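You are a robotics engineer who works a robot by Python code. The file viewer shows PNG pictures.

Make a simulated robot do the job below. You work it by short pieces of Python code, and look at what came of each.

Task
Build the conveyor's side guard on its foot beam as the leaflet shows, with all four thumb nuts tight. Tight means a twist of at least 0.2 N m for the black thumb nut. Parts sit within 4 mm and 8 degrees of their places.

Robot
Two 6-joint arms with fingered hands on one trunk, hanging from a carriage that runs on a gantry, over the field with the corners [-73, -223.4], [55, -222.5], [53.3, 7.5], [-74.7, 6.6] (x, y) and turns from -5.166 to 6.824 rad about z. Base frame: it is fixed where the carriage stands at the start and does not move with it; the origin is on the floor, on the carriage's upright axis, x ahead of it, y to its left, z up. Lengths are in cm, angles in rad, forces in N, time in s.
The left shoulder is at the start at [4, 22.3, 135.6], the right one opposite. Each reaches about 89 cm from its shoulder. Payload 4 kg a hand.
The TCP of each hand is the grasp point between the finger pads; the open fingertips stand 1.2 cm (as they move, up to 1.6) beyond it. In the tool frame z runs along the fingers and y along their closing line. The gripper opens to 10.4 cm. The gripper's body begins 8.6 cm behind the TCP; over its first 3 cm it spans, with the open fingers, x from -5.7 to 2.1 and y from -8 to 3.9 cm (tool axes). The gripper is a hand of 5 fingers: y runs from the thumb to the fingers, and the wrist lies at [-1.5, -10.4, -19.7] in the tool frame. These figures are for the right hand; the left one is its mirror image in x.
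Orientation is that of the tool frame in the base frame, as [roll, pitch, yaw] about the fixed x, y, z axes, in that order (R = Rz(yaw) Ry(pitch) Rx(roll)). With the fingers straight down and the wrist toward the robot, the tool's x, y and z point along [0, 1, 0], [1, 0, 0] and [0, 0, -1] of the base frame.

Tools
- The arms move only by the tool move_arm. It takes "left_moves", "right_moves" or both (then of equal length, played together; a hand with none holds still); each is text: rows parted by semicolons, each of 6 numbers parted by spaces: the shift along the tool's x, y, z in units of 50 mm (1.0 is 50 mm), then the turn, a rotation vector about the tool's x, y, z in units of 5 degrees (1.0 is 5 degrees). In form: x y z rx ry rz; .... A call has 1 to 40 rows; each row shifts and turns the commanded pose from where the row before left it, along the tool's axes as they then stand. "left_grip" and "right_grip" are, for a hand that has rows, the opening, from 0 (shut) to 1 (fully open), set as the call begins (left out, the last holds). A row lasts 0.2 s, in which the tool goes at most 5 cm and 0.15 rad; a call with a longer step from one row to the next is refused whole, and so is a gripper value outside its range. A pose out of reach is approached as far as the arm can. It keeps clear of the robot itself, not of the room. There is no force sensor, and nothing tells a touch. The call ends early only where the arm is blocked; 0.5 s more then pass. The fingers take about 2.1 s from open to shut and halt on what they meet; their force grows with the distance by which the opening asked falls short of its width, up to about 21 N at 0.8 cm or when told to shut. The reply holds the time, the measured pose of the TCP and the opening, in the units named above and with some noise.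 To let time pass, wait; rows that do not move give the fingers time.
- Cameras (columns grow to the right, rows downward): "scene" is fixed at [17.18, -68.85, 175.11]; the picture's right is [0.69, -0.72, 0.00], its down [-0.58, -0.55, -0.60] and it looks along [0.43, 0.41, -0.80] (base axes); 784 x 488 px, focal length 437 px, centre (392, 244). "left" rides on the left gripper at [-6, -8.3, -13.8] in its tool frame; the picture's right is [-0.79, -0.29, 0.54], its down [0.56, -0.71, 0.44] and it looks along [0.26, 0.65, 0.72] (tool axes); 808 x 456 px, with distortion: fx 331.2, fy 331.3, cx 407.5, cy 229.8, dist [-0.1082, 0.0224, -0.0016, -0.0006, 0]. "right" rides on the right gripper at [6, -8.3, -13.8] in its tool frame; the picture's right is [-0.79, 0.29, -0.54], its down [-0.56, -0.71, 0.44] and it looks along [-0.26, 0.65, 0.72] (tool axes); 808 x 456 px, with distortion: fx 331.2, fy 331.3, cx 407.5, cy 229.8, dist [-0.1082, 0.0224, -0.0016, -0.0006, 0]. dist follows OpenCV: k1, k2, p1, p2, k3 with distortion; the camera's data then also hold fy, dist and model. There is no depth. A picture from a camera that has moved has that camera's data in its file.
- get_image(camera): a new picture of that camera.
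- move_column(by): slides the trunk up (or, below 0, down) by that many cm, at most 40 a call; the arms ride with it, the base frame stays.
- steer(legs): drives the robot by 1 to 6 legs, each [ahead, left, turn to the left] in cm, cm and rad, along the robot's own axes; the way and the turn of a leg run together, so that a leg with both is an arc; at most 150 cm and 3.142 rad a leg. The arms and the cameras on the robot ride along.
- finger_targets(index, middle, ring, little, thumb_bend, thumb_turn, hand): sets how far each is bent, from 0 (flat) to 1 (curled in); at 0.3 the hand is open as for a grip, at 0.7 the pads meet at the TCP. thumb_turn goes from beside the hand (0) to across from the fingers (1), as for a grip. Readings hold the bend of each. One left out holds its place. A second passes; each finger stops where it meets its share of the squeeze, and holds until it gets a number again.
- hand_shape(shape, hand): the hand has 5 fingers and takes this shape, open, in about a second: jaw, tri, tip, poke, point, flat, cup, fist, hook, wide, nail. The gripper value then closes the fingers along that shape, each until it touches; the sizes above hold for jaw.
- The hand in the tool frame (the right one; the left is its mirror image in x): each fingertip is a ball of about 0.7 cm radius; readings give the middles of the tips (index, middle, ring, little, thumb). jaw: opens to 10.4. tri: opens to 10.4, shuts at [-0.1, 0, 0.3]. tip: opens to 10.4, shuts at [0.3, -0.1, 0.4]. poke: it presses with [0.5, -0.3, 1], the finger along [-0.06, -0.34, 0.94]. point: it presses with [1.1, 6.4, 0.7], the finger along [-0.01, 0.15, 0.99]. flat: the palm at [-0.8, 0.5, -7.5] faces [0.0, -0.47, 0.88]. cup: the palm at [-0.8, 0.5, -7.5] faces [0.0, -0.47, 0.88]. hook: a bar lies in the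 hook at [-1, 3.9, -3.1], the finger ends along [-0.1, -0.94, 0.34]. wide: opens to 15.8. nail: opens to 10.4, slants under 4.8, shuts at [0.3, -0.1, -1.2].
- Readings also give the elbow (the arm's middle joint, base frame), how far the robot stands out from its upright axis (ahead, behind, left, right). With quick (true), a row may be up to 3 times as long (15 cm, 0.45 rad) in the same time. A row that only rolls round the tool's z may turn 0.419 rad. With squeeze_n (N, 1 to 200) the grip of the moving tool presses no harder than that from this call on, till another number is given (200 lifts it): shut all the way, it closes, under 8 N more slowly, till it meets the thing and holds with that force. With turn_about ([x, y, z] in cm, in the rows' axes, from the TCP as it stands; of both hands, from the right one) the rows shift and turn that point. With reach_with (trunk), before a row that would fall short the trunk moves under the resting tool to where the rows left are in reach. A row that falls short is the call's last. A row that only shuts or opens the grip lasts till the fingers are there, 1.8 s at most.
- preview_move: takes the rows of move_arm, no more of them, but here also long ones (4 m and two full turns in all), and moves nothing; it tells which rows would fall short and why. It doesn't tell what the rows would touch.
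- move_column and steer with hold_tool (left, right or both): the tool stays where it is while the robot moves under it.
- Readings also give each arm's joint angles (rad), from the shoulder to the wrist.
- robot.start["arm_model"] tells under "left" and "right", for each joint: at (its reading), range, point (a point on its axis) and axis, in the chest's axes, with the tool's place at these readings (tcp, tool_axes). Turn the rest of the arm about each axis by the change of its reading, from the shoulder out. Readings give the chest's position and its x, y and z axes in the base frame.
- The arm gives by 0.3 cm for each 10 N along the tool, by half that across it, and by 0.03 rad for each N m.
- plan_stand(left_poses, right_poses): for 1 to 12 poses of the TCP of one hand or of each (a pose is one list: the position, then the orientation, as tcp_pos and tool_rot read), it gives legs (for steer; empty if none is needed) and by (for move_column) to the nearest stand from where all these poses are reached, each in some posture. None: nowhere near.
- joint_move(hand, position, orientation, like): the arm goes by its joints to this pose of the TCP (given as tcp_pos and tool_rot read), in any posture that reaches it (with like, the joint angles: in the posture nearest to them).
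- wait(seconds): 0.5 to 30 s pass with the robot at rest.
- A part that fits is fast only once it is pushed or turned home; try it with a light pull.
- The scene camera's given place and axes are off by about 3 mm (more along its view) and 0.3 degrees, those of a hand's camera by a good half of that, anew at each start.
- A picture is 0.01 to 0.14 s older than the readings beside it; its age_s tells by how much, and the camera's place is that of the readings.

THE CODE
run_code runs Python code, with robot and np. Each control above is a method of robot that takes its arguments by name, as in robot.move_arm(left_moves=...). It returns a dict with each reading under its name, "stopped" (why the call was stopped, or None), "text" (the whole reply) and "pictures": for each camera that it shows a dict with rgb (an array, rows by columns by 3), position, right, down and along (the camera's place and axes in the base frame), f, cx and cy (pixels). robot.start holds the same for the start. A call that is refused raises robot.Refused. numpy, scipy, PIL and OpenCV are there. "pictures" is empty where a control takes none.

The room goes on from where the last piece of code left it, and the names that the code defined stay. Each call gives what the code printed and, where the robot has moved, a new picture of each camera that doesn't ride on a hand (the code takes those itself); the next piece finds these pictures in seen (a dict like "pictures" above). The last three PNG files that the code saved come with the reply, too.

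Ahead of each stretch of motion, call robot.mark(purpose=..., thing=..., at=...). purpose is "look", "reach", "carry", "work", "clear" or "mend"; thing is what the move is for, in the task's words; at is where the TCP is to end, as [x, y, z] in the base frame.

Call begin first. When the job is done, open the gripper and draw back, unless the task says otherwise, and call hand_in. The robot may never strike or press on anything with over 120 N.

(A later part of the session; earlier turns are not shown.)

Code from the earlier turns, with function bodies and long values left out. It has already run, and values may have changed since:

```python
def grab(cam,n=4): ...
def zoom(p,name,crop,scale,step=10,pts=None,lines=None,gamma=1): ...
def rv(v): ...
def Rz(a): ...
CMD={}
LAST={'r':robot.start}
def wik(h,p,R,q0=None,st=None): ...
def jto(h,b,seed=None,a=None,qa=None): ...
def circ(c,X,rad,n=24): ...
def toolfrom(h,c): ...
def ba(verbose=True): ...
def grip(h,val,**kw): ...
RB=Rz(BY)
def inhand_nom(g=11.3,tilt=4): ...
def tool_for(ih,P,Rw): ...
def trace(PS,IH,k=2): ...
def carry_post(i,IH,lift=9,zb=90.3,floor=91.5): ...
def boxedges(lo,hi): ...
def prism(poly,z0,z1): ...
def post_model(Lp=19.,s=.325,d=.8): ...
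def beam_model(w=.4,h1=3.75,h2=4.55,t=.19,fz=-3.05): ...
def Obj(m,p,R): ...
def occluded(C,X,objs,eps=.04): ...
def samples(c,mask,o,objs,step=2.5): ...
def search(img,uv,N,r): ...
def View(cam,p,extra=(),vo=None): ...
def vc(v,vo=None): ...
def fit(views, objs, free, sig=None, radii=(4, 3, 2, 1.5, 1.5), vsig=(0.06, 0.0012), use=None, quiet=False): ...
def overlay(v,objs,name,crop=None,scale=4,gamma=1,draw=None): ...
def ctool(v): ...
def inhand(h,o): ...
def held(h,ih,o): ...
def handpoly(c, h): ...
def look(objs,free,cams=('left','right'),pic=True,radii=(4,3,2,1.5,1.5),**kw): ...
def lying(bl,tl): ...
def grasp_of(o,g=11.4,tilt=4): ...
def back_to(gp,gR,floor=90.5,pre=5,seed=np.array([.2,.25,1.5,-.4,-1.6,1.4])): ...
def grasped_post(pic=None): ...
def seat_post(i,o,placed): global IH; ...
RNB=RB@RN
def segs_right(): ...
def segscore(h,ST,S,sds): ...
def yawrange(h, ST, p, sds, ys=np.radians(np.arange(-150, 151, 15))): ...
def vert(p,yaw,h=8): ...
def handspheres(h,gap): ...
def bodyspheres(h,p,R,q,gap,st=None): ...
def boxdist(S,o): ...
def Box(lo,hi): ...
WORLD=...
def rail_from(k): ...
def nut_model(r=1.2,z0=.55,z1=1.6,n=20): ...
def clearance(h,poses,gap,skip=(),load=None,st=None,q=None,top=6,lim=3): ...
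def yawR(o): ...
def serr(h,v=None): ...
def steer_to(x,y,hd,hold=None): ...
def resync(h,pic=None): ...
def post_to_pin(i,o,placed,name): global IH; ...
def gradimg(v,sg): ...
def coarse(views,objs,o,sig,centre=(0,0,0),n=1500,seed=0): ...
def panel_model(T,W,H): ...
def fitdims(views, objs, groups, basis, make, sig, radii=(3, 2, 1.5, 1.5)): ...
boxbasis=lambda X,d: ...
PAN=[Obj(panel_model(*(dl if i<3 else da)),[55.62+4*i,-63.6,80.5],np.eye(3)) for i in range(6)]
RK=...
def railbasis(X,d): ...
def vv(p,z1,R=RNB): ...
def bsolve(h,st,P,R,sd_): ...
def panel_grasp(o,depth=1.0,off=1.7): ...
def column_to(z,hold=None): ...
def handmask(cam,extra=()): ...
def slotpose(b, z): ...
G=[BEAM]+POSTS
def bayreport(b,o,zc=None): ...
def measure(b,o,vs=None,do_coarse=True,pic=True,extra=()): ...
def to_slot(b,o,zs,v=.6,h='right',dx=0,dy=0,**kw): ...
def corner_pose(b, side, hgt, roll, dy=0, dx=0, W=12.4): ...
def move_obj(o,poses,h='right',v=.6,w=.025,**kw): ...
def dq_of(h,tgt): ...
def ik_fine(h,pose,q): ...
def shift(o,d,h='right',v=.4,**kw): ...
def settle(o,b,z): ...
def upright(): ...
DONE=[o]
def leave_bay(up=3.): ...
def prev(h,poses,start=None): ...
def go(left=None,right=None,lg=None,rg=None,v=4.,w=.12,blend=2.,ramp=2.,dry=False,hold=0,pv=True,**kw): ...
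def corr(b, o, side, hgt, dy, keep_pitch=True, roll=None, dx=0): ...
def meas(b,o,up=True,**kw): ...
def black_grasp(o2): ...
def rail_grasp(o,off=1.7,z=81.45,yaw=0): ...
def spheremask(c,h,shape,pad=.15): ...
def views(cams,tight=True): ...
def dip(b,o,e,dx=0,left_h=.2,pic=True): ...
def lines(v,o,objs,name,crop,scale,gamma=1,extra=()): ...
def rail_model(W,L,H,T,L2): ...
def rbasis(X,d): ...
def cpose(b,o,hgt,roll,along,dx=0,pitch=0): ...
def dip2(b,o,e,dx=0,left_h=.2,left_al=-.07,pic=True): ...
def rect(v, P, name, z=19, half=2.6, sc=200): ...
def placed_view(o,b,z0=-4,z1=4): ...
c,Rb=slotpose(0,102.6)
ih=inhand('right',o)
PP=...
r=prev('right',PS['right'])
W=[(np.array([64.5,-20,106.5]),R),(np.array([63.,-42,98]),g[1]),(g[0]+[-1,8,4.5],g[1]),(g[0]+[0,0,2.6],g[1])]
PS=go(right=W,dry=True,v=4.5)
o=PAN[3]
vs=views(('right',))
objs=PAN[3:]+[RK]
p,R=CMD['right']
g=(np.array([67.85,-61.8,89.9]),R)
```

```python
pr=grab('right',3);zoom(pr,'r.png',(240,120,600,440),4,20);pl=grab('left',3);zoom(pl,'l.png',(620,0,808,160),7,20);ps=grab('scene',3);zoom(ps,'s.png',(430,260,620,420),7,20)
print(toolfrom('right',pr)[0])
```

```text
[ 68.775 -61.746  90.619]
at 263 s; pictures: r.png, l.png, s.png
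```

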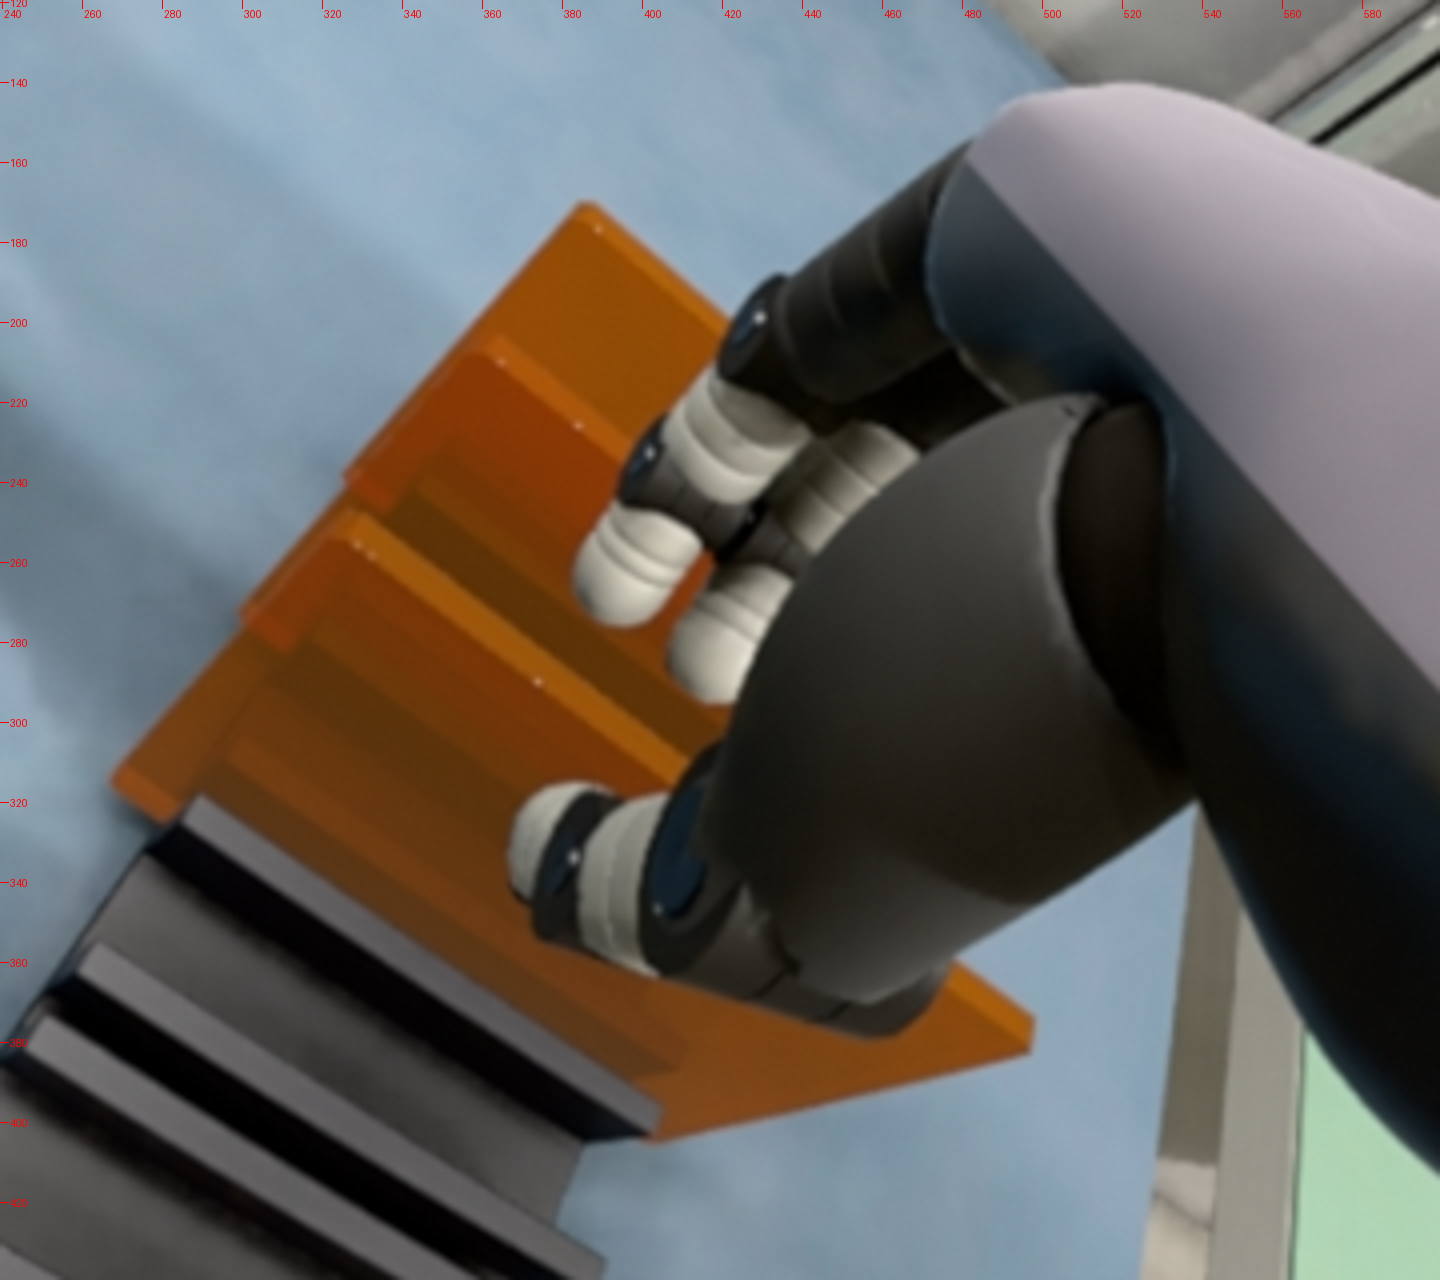

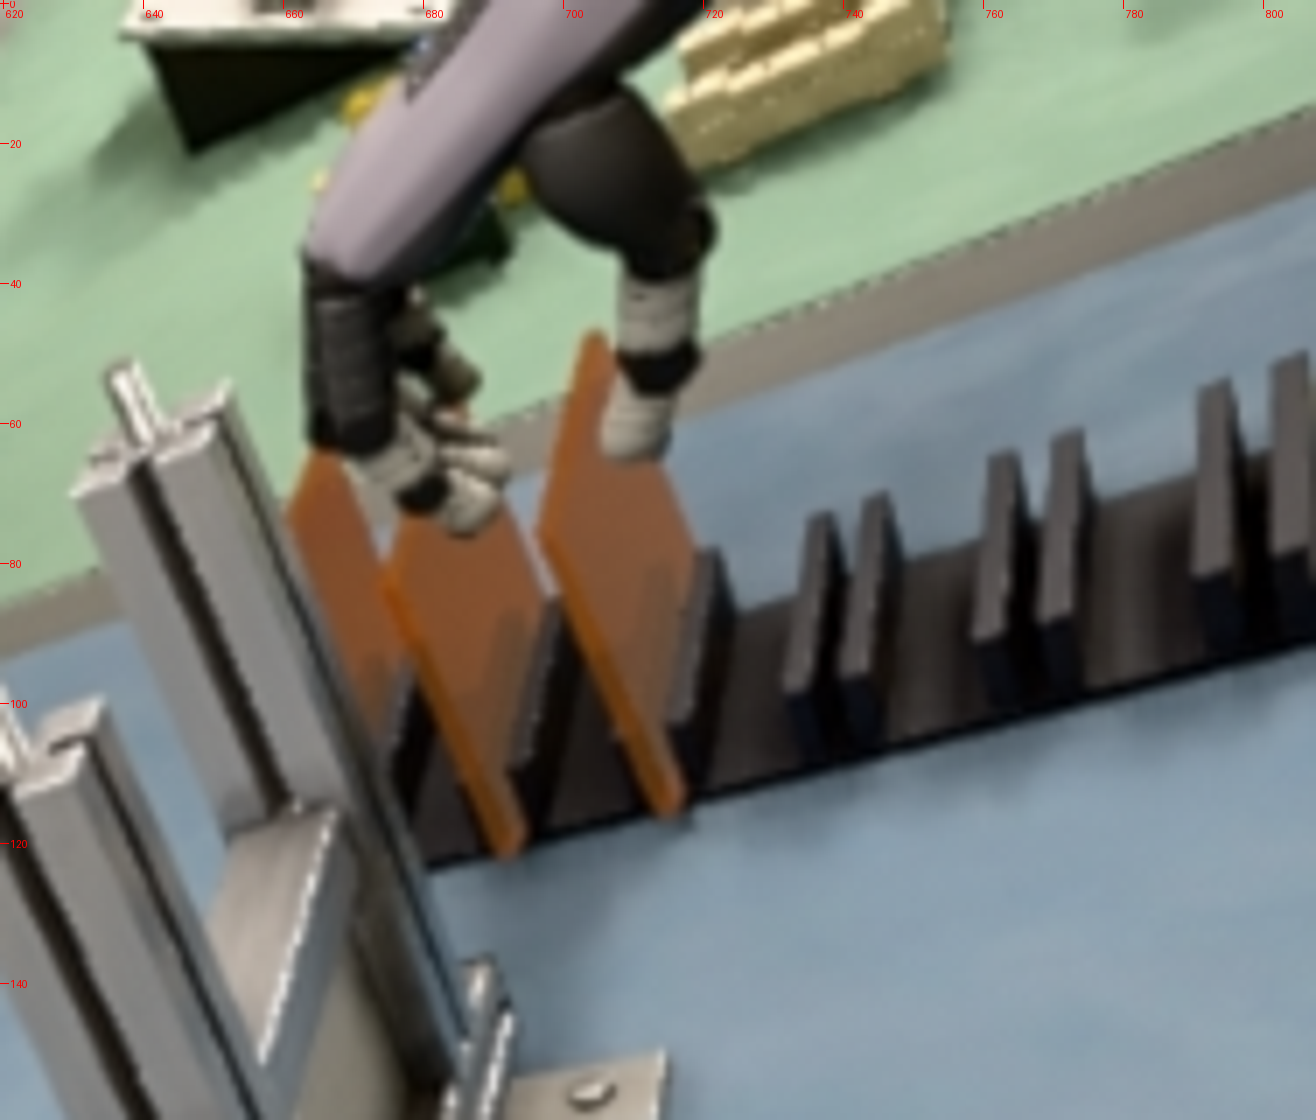

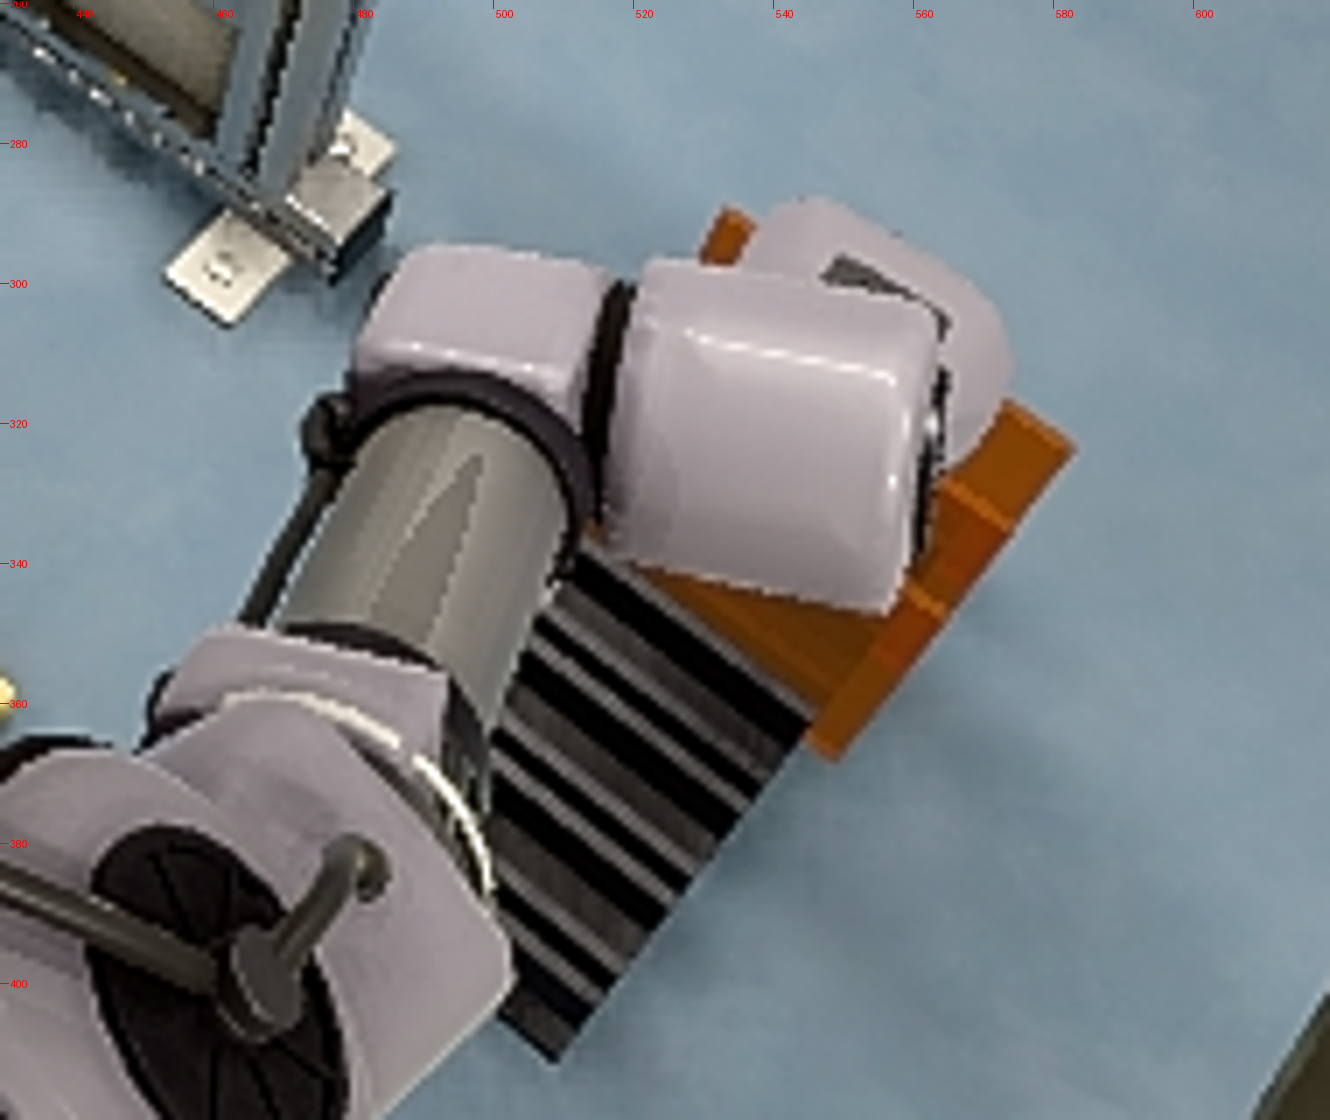

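```python
robot.mark(purpose='mend',thing='first amber panel',at=[68.1,-61.7,91.0])
go(right=[(g[0]+[0,0,1.25],R)],v=.8,rg=.17)
vs=views(('right','left'),tight=False)
for x in PAN[3:5]: coarse(vs[:1],objs,x,[.08,.05,.03,.005,.04,.015],(0,0,1),n=600)
fit(vs,objs,PAN[3:],use=PAN[3:],sig=[.12,.2,.08,.01,.03,.02],radii=(3,2,1.5,1.5));overlay(vs[0],objs,'r.png',(240,120,560,440),4,draw=PAN[3:]);overlay(vs[1],objs,'l.png',(620,0,808,160),7,draw=PAN[3:])
print([(x['p']+x['R'][:,2]*9.95).round(2) for x in PAN[3:]],LAST['r']['right_fingertips'])
```

```text
t 264.3 stopped None stand [  2.94  -21.33    0.576 146.44 ]
  right [ 68.16 -61.78  91.01] [3.14, 0.003, 1.664] gap 1.35 err [ 0.31  0.02 -0.14] rot [-0.2 -0.1 -0.1] q [-0.37  0.94  1.26  0.76 -0.41  0.43]
  coarse [-0.06 -0.06 -0.06] [-0.2 -2.4  1. ]
  coarse [-0.12 -0.04  0.02] [-0.9 -2.9 -0.1]
fit [('r', 172, 0.18), ('r', 124, 0.35), ('r', 116, 0.04), ('l', 39, 0.38), ('l', 46, 0.36), ('l', 60, 0.72)]
  p [ 67.8  -63.48  80.48] +- [0.05 0.06 0.06] rot vs beam [0.09 1.29 0.12] +- [0.18 0.24 0.21]
  p [ 71.76 -63.53  80.56] +- [0.08 0.06 0.07] rot vs beam [-1.91 -2.68 -1.48] +- [0.19 0.54 0.57]
  p [ 75.76 -63.35  80.55] +- [0.08 0.06 0.06] rot vs beam [-0.03 -0.32 -2.03] +- [0.19 0.54 0.44]
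  vo [[0.01, -0.02, 0.01, -0.02, -0.0, -0.01], [0.02, 0.02, -0.01, 0.03, -0.02, -0.03]]
[array([ 68.02, -63.49,  90.43]), array([ 71.3 , -63.2 ,  90.49]), array([ 75.7 , -63.35,  90.5 ])] [[0.74, 1.22, 0.38], [-1.0, 1.19, 0.29], [-2.69, 0.9, 0.08], [-4.52, 0.97, -1.21], [0.14, -1.19, 0.22]]
at 264 s; pictures: scene, r.png, l.png
```

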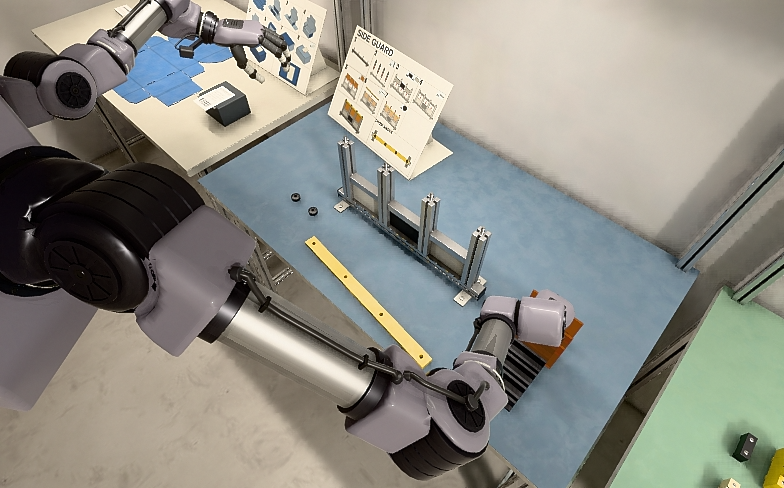

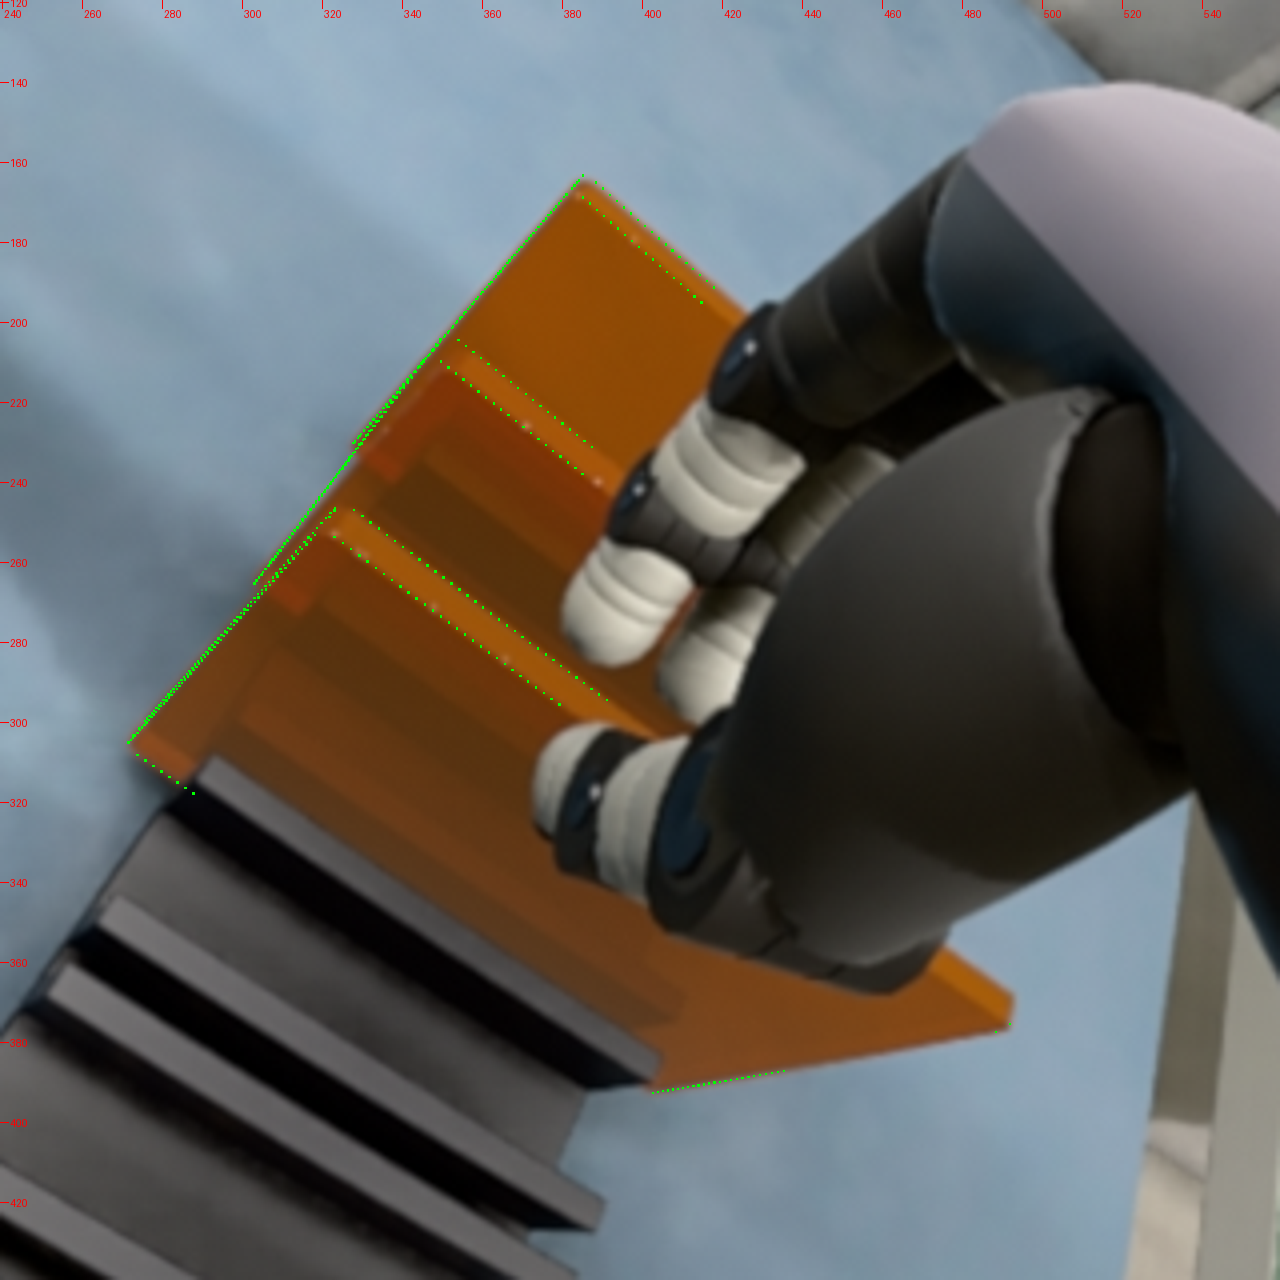

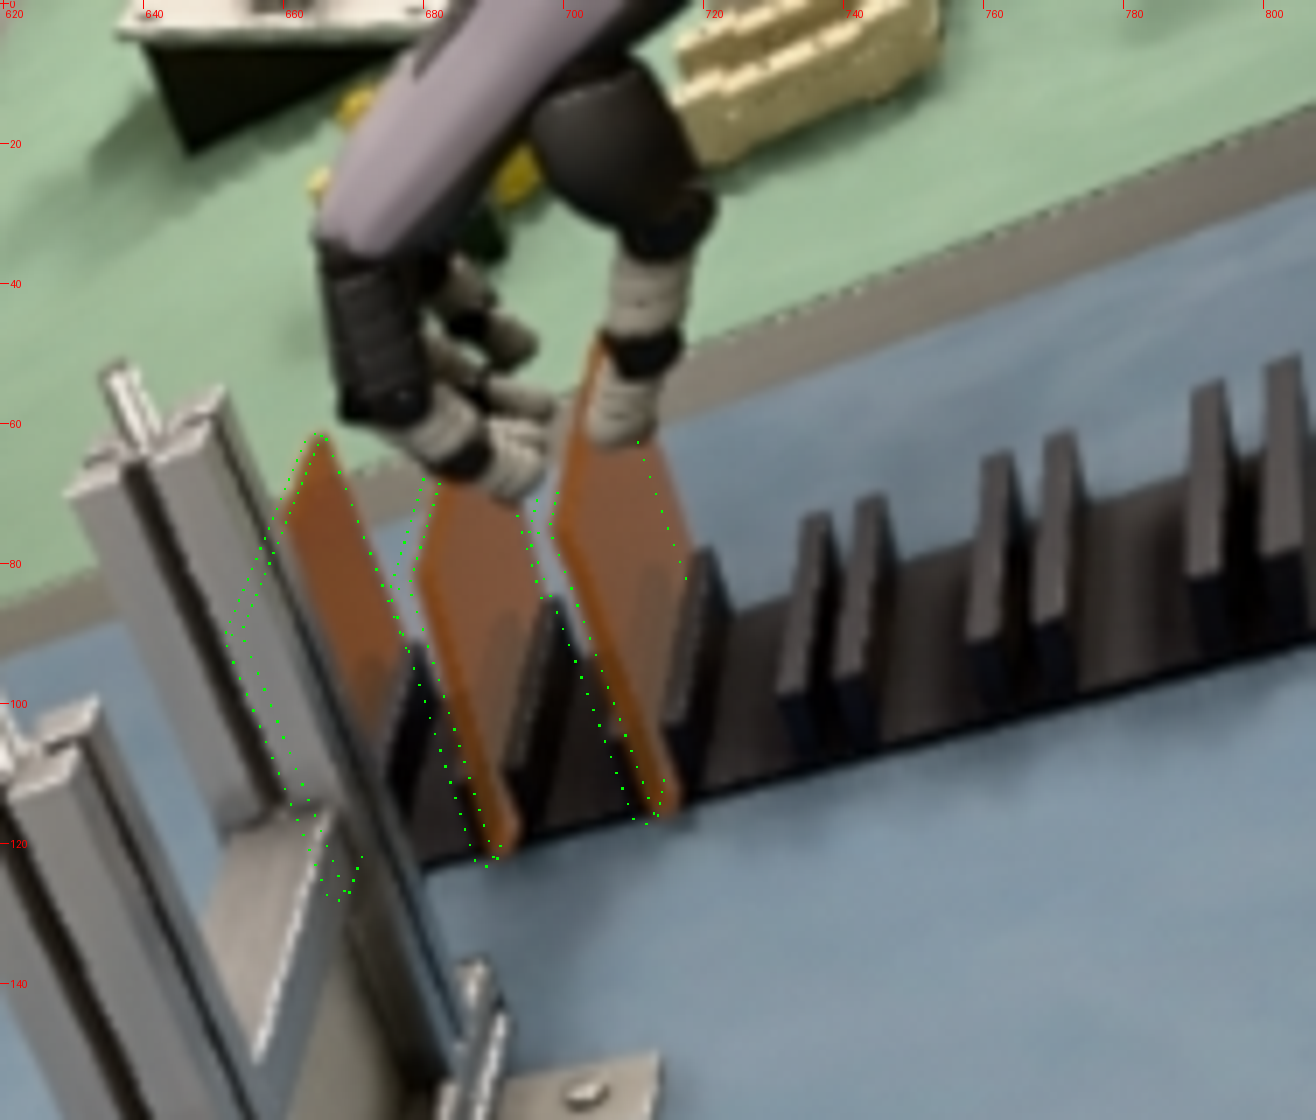

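```python
p,R=CMD['right'];R2=rv([0,-np.radians(5),0])@Rz(np.radians(-1))@R
g=(np.array([66.95,-61.8,89.97]),R2)
robot.mark(purpose='reach',thing='first amber panel',at=g[0].tolist())
go(right=[(p+[-.45,0,-.35],rv([0,-np.radians(2.5),0])@R),g],v=.4,w=.03,blend=.3)
print(LAST['r']['right_fingertips'],LAST['r']['right_bend'])
vs=views(('right','left'),tight=False)
o['R']=rv([0,np.radians(-3),0])@RB
for x in PAN[3:5]: coarse(vs[:1],objs,x,[.08,.05,.03,.005,.03,.015],(0,0,1),n=600)
fit(vs[:1],objs,PAN[3:],use=PAN[3:],sig=[.12,.2,.08,.01,.03,.02],radii=(3,2,1.5,1.5));overlay(vs[0],objs,'r.png',(240,120,560,440),4,draw=PAN[3:]);zoom(vs[1]['p'],'l.png',(620,0,808,160),7,20)
print([(x['p']+x['R'][:,2]*9.95).round(2) for x in PAN[3:]])
```

```text
t 265.8 stopped None stand [  2.94  -21.32    0.576 146.44 ]
  right [ 67.21 -61.79  89.81] [3.052, 0.008, 1.654] gap 1.78 err [ 0.26  0.01 -0.16] rot [-0.1 -0.2  0.4] q [-0.41  0.87  1.24  0.53 -0.27  0.62]
[[0.68, 1.65, 0.26], [-0.95, 1.66, 0.33], [-2.63, 1.64, 0.07], [-4.7, 1.65, -1.15], [0.04, -1.78, 0.37]] [0.64, 0.64, 0.63, 0.63, 0.63, 1.0]
  coarse [ 0.06 -0.05  0.  ] [-0.4  3.5 -0.7]
  coarse [ 0.12 -0.06 -0.01] [ 0.4  2.4 -2.3]
fit [('r', 153, 0.36), ('r', 124, 0.48), ('r', 110, 0.05)]
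  p [ 67.79 -63.6   80.49] +- [0.06 0.06 0.07] rot vs beam [-1.47  0.65 -0.67] +- [0.17 0.32 0.32]
  p [ 71.86 -63.59  80.56] +- [0.11 0.06 0.08] rot vs beam [-1.94 -0.18 -3.32] +- [0.19 0.92 0.93]
  p [ 75.75 -63.43  80.55] +- [0.1  0.06 0.07] rot vs beam [ 0.01  0.07 -1.65] +- [0.19 0.73 0.84]
  vo [[-0.02, 0.0, 0.01, -0.01, 0.02, -0.02]]
[array([ 67.91, -63.34,  90.44]), array([ 71.83, -63.25,  90.5 ]), array([ 75.77, -63.43,  90.5 ])]
at 266 s; pictures: scene, r.png, l.png
```

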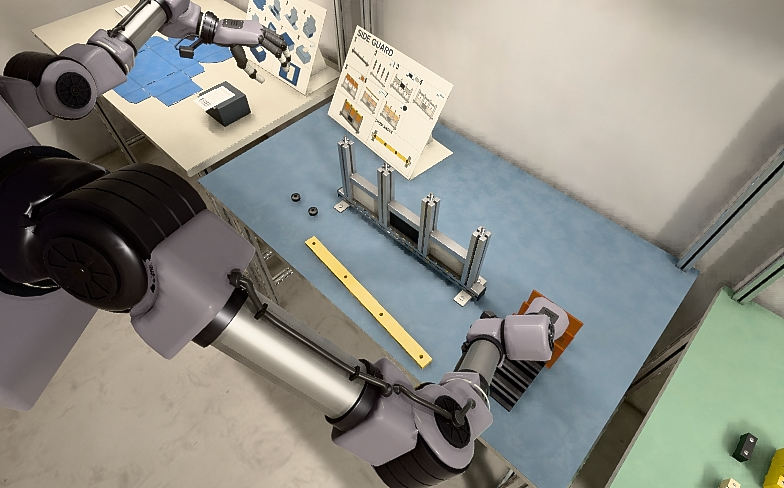

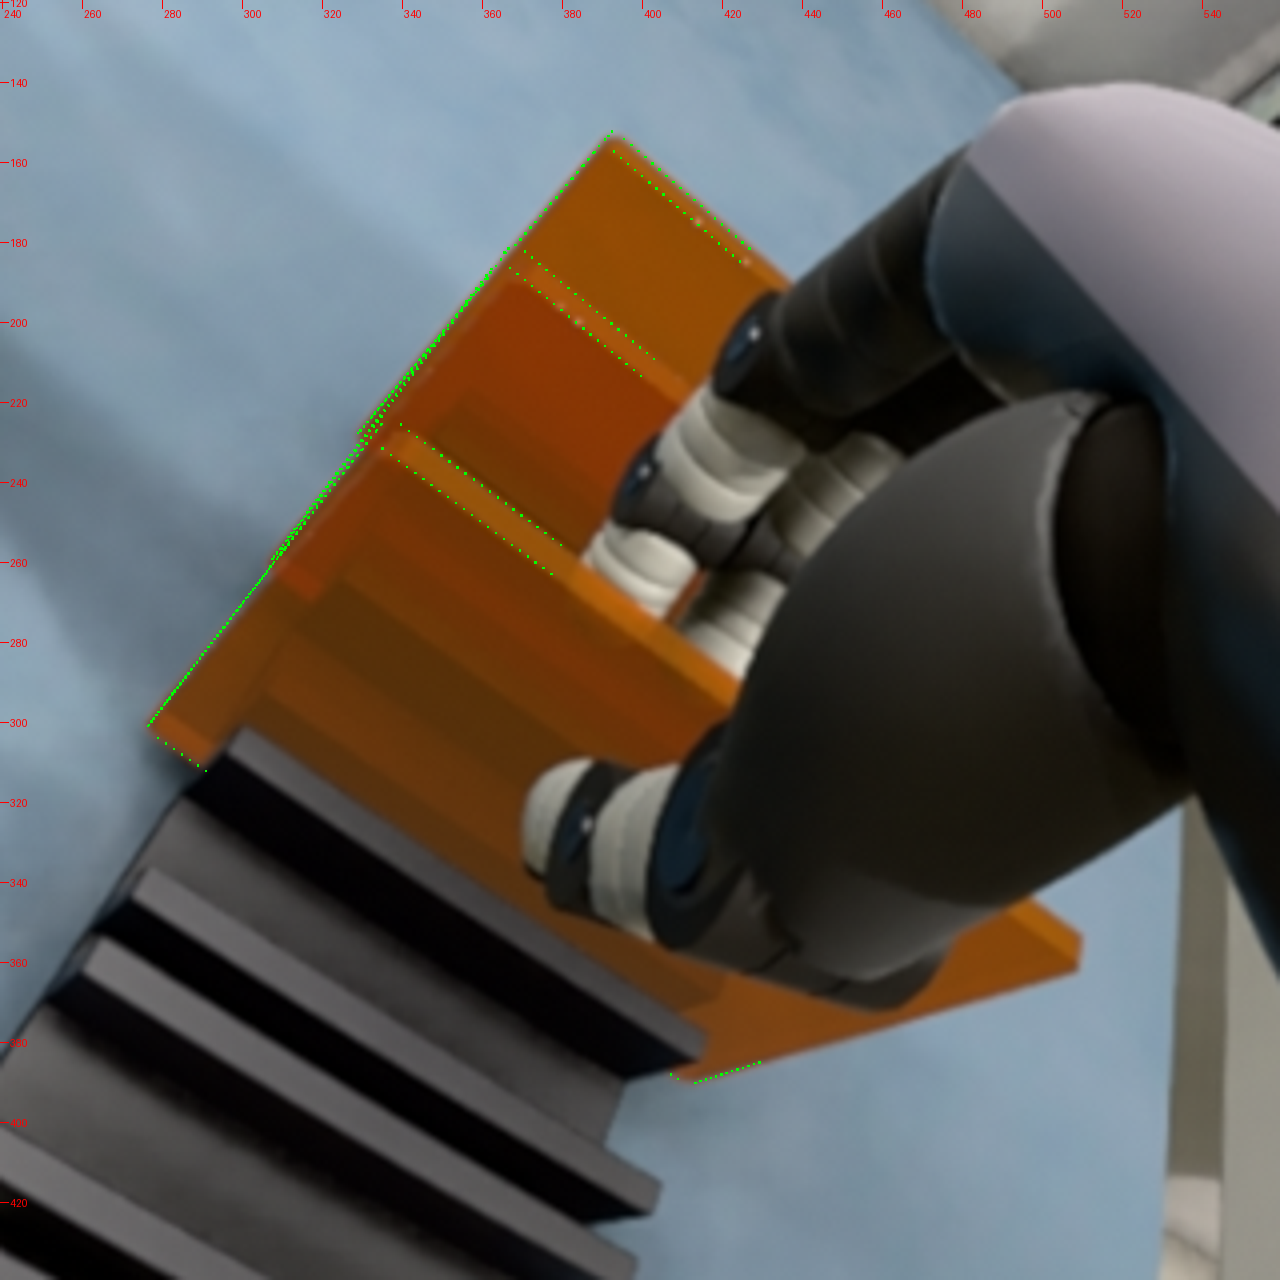

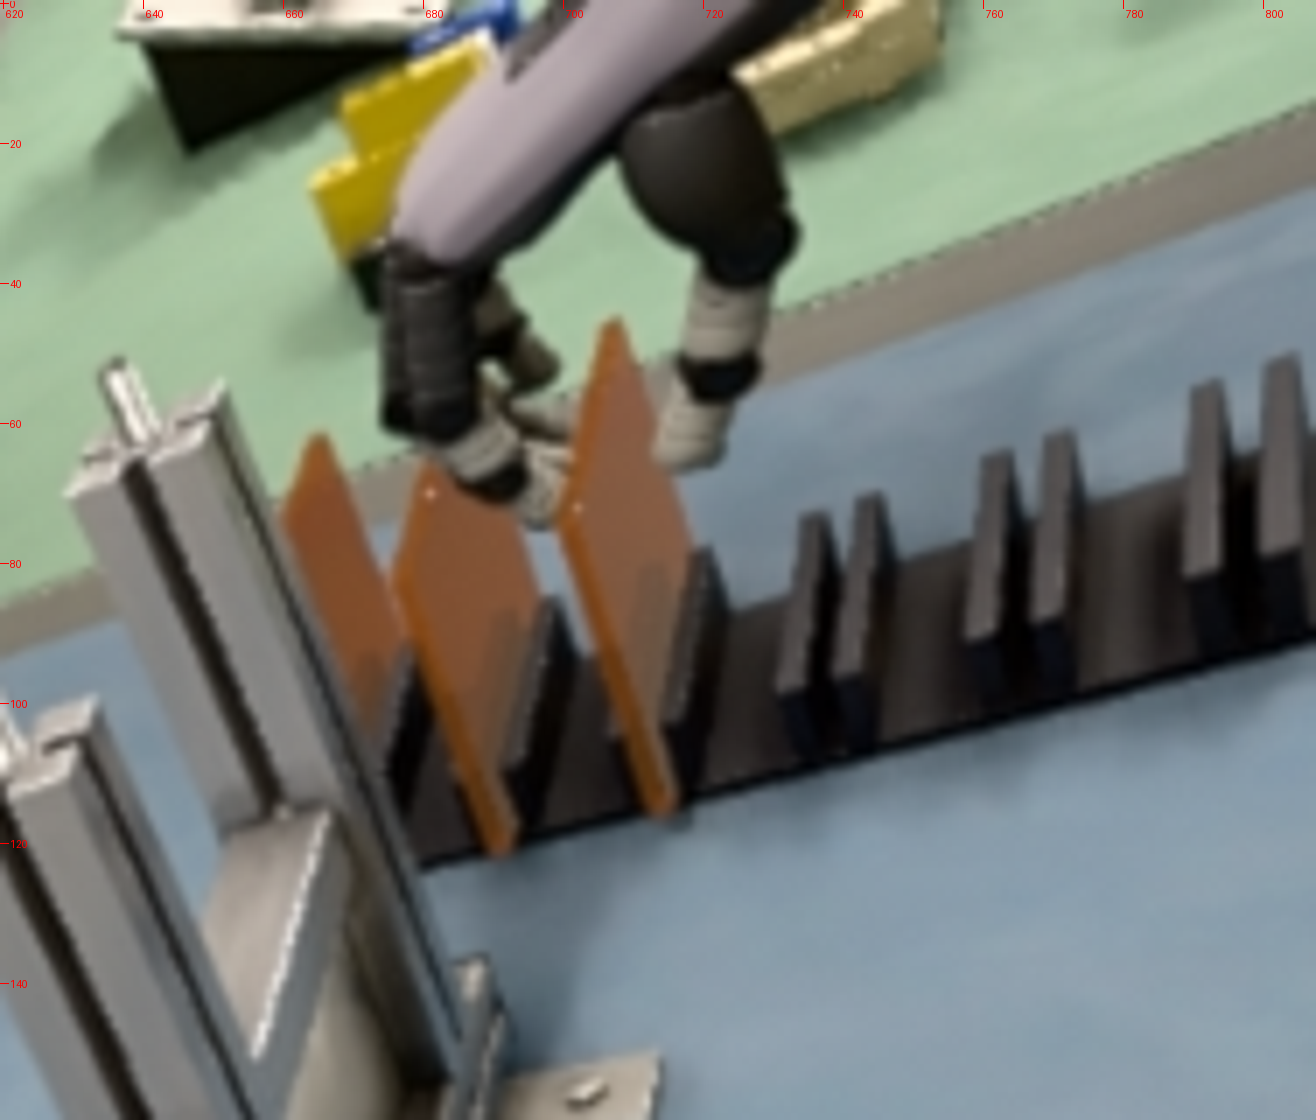

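```python
grip('right',0)
robot.mark(purpose='carry',thing='first amber panel',at=[71.4,-6.7,101.9])
o['p']=np.array([67.8,-63.45,80.5]);o['R']=rv([0,np.radians(-3.7),0])@RB
ih=inhand('right',o);p,R=CMD['right']
go(right=[(p+[-.2,0,3.3],R)],v=1.1);held('right',ih,o)
vs=views(('right',))
coarse(vs,objs,o,[.1,.1,.1,.02,.04,.1],(0,1.7,9),n=2500)
fit(vs,objs,[o],use=[o],sig=[.3,.15,.15,.05,.1,.1],radii=(2.5,2,1.5,1.2));overlay(vs[0],objs,'r.png',(240,120,560,440),4,draw=[o])
ih=inhand('right',o);print(ih)
```

```text
t 267.1 stopped None stand [  2.95  -21.33    0.576 146.44 ]
  right [ 67.26 -61.78  89.84] [3.051, 0.008, 1.655] gap 0.04 err [ 0.31  0.02 -0.13] rot [-0.1 -0.2  0.4] q [-0.41  0.87  1.24  0.53 -0.27  0.61]
  tips [[0.61, 0.76, 0.33], [-1.03, 0.61, 0.27], [-2.57, 0.45, 0.09], [-4.46, 0.3, -1.12], [0.02, -0.81, 0.3]] bend [0.69, 0.7, 0.7, 0.71, 0.69, 1.0]
t 268.6 stopped None stand [  2.94  -21.33    0.576 146.44 ]
  right [ 67.05 -61.85  93.13] [3.053, 0.008, 1.654] gap 0.0 err [ 0.3  -0.05 -0.14] rot [-0.1 -0.1  0.4] q [-0.55  0.98  1.34  0.37 -0.26  0.92]
  coarse [-0.    0.24  0.09] [-2.2  1.8 -4.1]
fit [('r', 279, 0.46)]
  p [ 67.18 -63.56  83.95] +- [0.07 0.06 0.06] rot vs beam [-2.38 -1.87 -4.32] +- [0.19 0.14 0.19]
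  vo [[0.0, 0.0, 0.0, 0.0, -0.0, 0.0]]
(array([-1.729, -0.517,  9.325]), array([[-0.144,  0.989,  0.038],
       [ 0.988,  0.142,  0.059],
       [ 0.053,  0.046, -0.998]]))
at 269 s; pictures: scene, r.png
```

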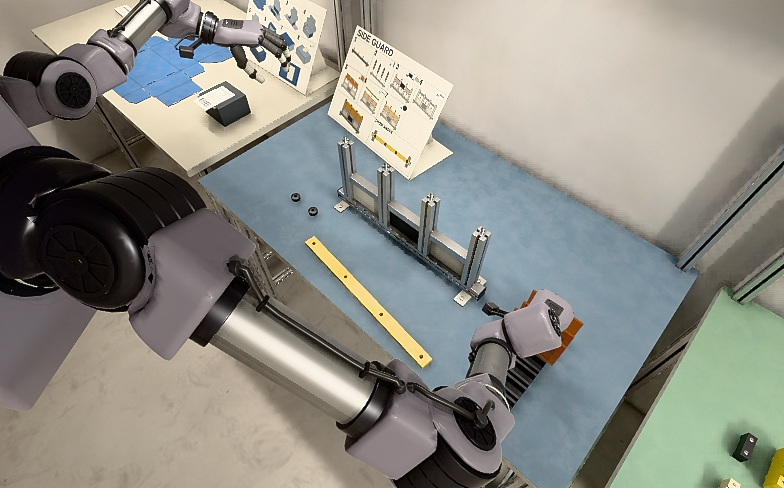

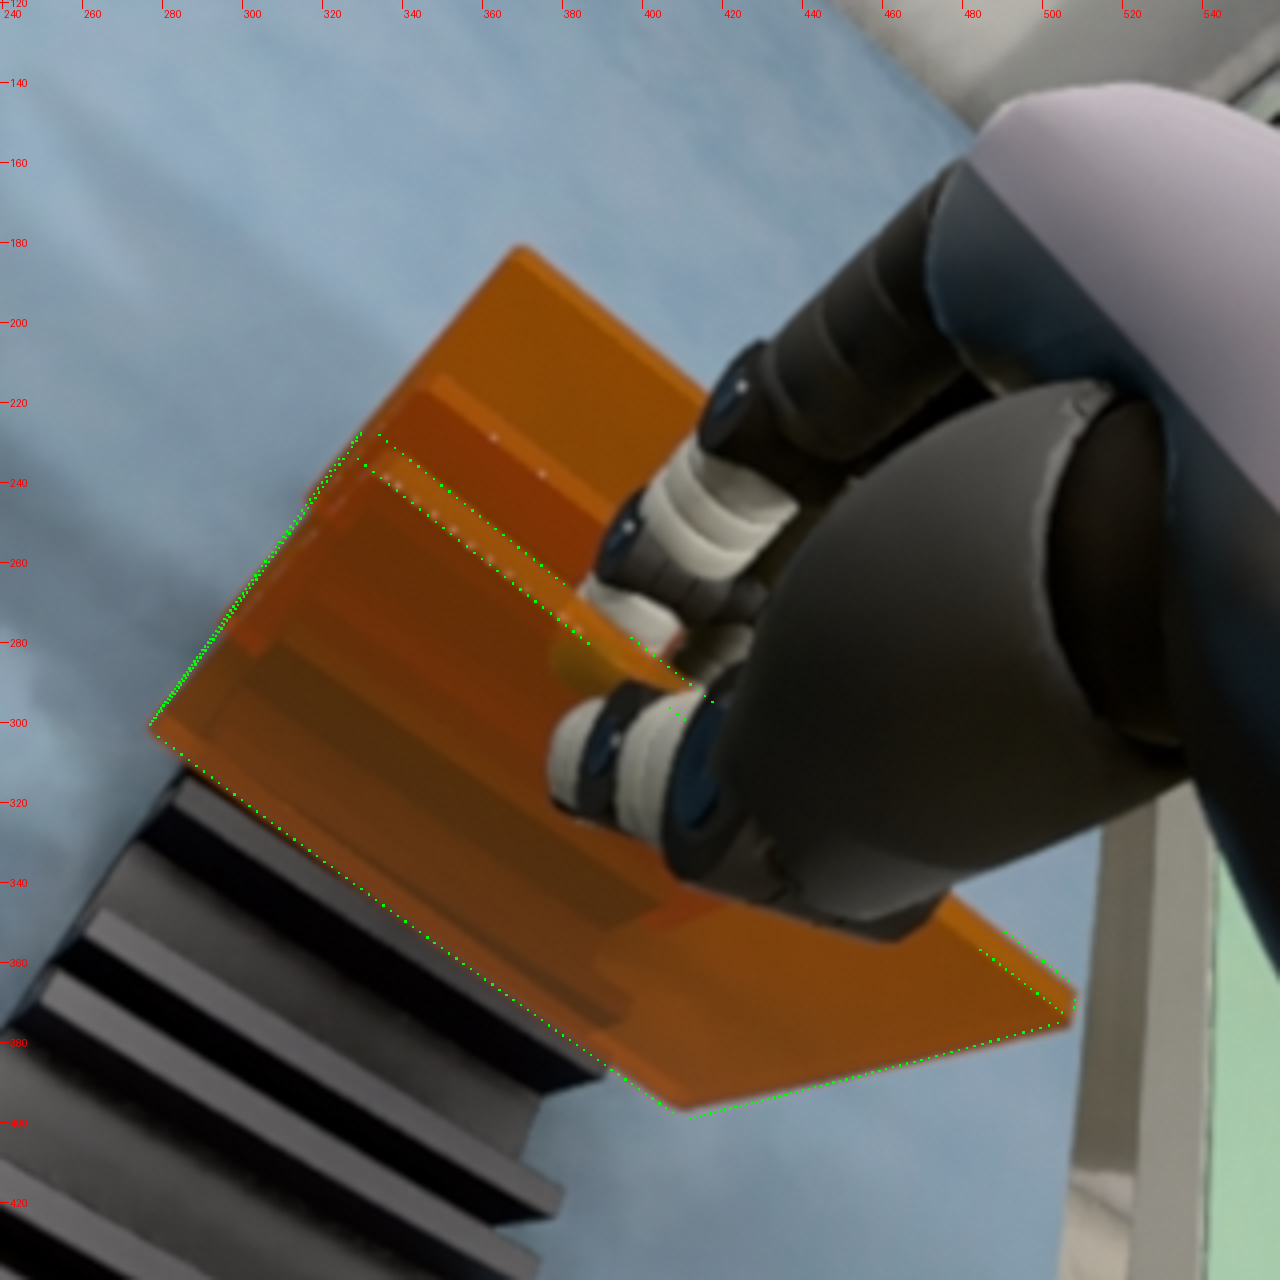

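```python
o['R']=rv([np.radians(2.6),0,0])@o['R'];o['p']=o['p']+[0,.2,-.03];ih=inhand('right',o);print(ih)
upright();p,R=CMD['right'];tgt=tool_for(ih,*cpose(0,o,3.,1.5,.1))
Wc=[(np.array([64.,-56,94]),R),(np.array([62.5,-45,97]),R),(np.array([62.5,-30,107]),tgt[1]),(np.array([66.,-17,tgt[0][2]+.8]),tgt[1]),(tgt[0]+[-1,-2,.5],tgt[1]),tgt]
PS=go(right=Wc,dry=True,v=4);clearance('right',PS['right'],0,load=(ih,o['m']))
for b in (1,2):
    t=tool_for(ih,*cpose(b,o,3.,1.5,.1));print(b,t[0],wik('right',*t,np.array([0,.4,1.5,-.3,-1,.7])))
```

```text
(array([-1.53 , -0.504,  9.355]), array([[-0.145,  0.989, -0.007],
       [ 0.988,  0.146,  0.055],
       [ 0.056,  0.001, -0.998]]))
right n 18 margin 0.25 smin 0.12 dq 0.16 q [ 0.61 -0.16  1.47 -0.42 -1.42  0.4 ]
  preview: every row is in reach
right fingertips at the last pose, as now bent (base frame): [[71.8, -6.3, 114.6], [72.0, -7.9, 114.5], [72.0, -9.5, 114.8], [72.1, -11.3, 116.1], [70.5, -7.1, 114.6]]
  clearance: [('post2', 'load', 1.2, 17), ('post1', 'load', 1.4, 17), ('rackbase', 'load', 1.6, 0)]
1 [ 71.217 -20.986 115.158] (array([ 0.413,  0.183,  1.804, -0.078, -1.56 ,  0.387]), True)
2 [ 71.325 -34.966 115.158] (array([ 0.078,  0.794,  1.985,  0.417, -1.379,  0.702]), True)
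at 269 s; pictures: scene
```

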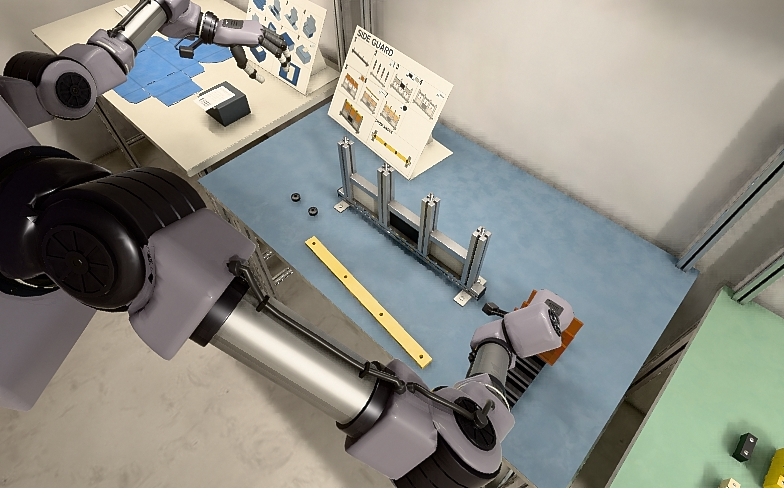

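```python
go(right=Wc,v=4);held('right',ih,o)
v2=views(('left','right'));coarse(v2,G+[o],o,[.15,.15,.15,.02,.03,.02],(0,1.7,9),n=2000)
vs,e=meas(0,o,vs=v2)
```

```text
t 272.8 stopped None stand [  2.93  -21.33    0.576 146.44 ]
  right [ 71.09  -6.94 114.89] [3.079, -0.018, 1.723] gap 0.0 err [-0.03  0.06 -0.27] rot [-0.  -0.2 -0. ] q [ 0.6  -0.16  1.47 -0.42 -1.42  0.4 ]
  coarse [-0.37  0.05 -0.03] [-0.5 -0.8  1.1]
  coarse [-0.03  0.02  0.01] [0.  0.1 0.1]
fit [('l', 135, 0.1), ('l', 89, 0.18), ('l', 367, 0.27), ('l', 306, 0.25), ('r', 278, 0.08), ('r', 45, 0.25), ('r', 330, 0.29), ('r', 370, 0.28)]
  p [ 71.16  -8.43 105.7 ] +- [0.03 0.03 0.04] rot vs beam [ 0.73 -0.67  0.65] +- [0.11 0.1  0.11]
  p [71.35 -1.42 83.59] +- [0.03 0.02 0.03] rot vs beam [-0.09 -0.09  0.09] +- [0.07 0.11 0.35]
  p [ 71.42 -15.43  83.59] +- [0.03 0.03 0.03] rot vs beam [-0.06 -0.06 -0.18] +- [0.14 0.11 0.36]
  vo [[-0.07, 0.05, 0.05, 0.03, 0.09, 0.01], [0.09, 0.04, -0.07, 0.04, -0.03, 0.0]]
  corners vs slots (across, along, height): left [-0.269 -0.041  3.189] right [-0.114 -0.024  3.034]
at 273 s; pictures: scene, l.png, r.png
```

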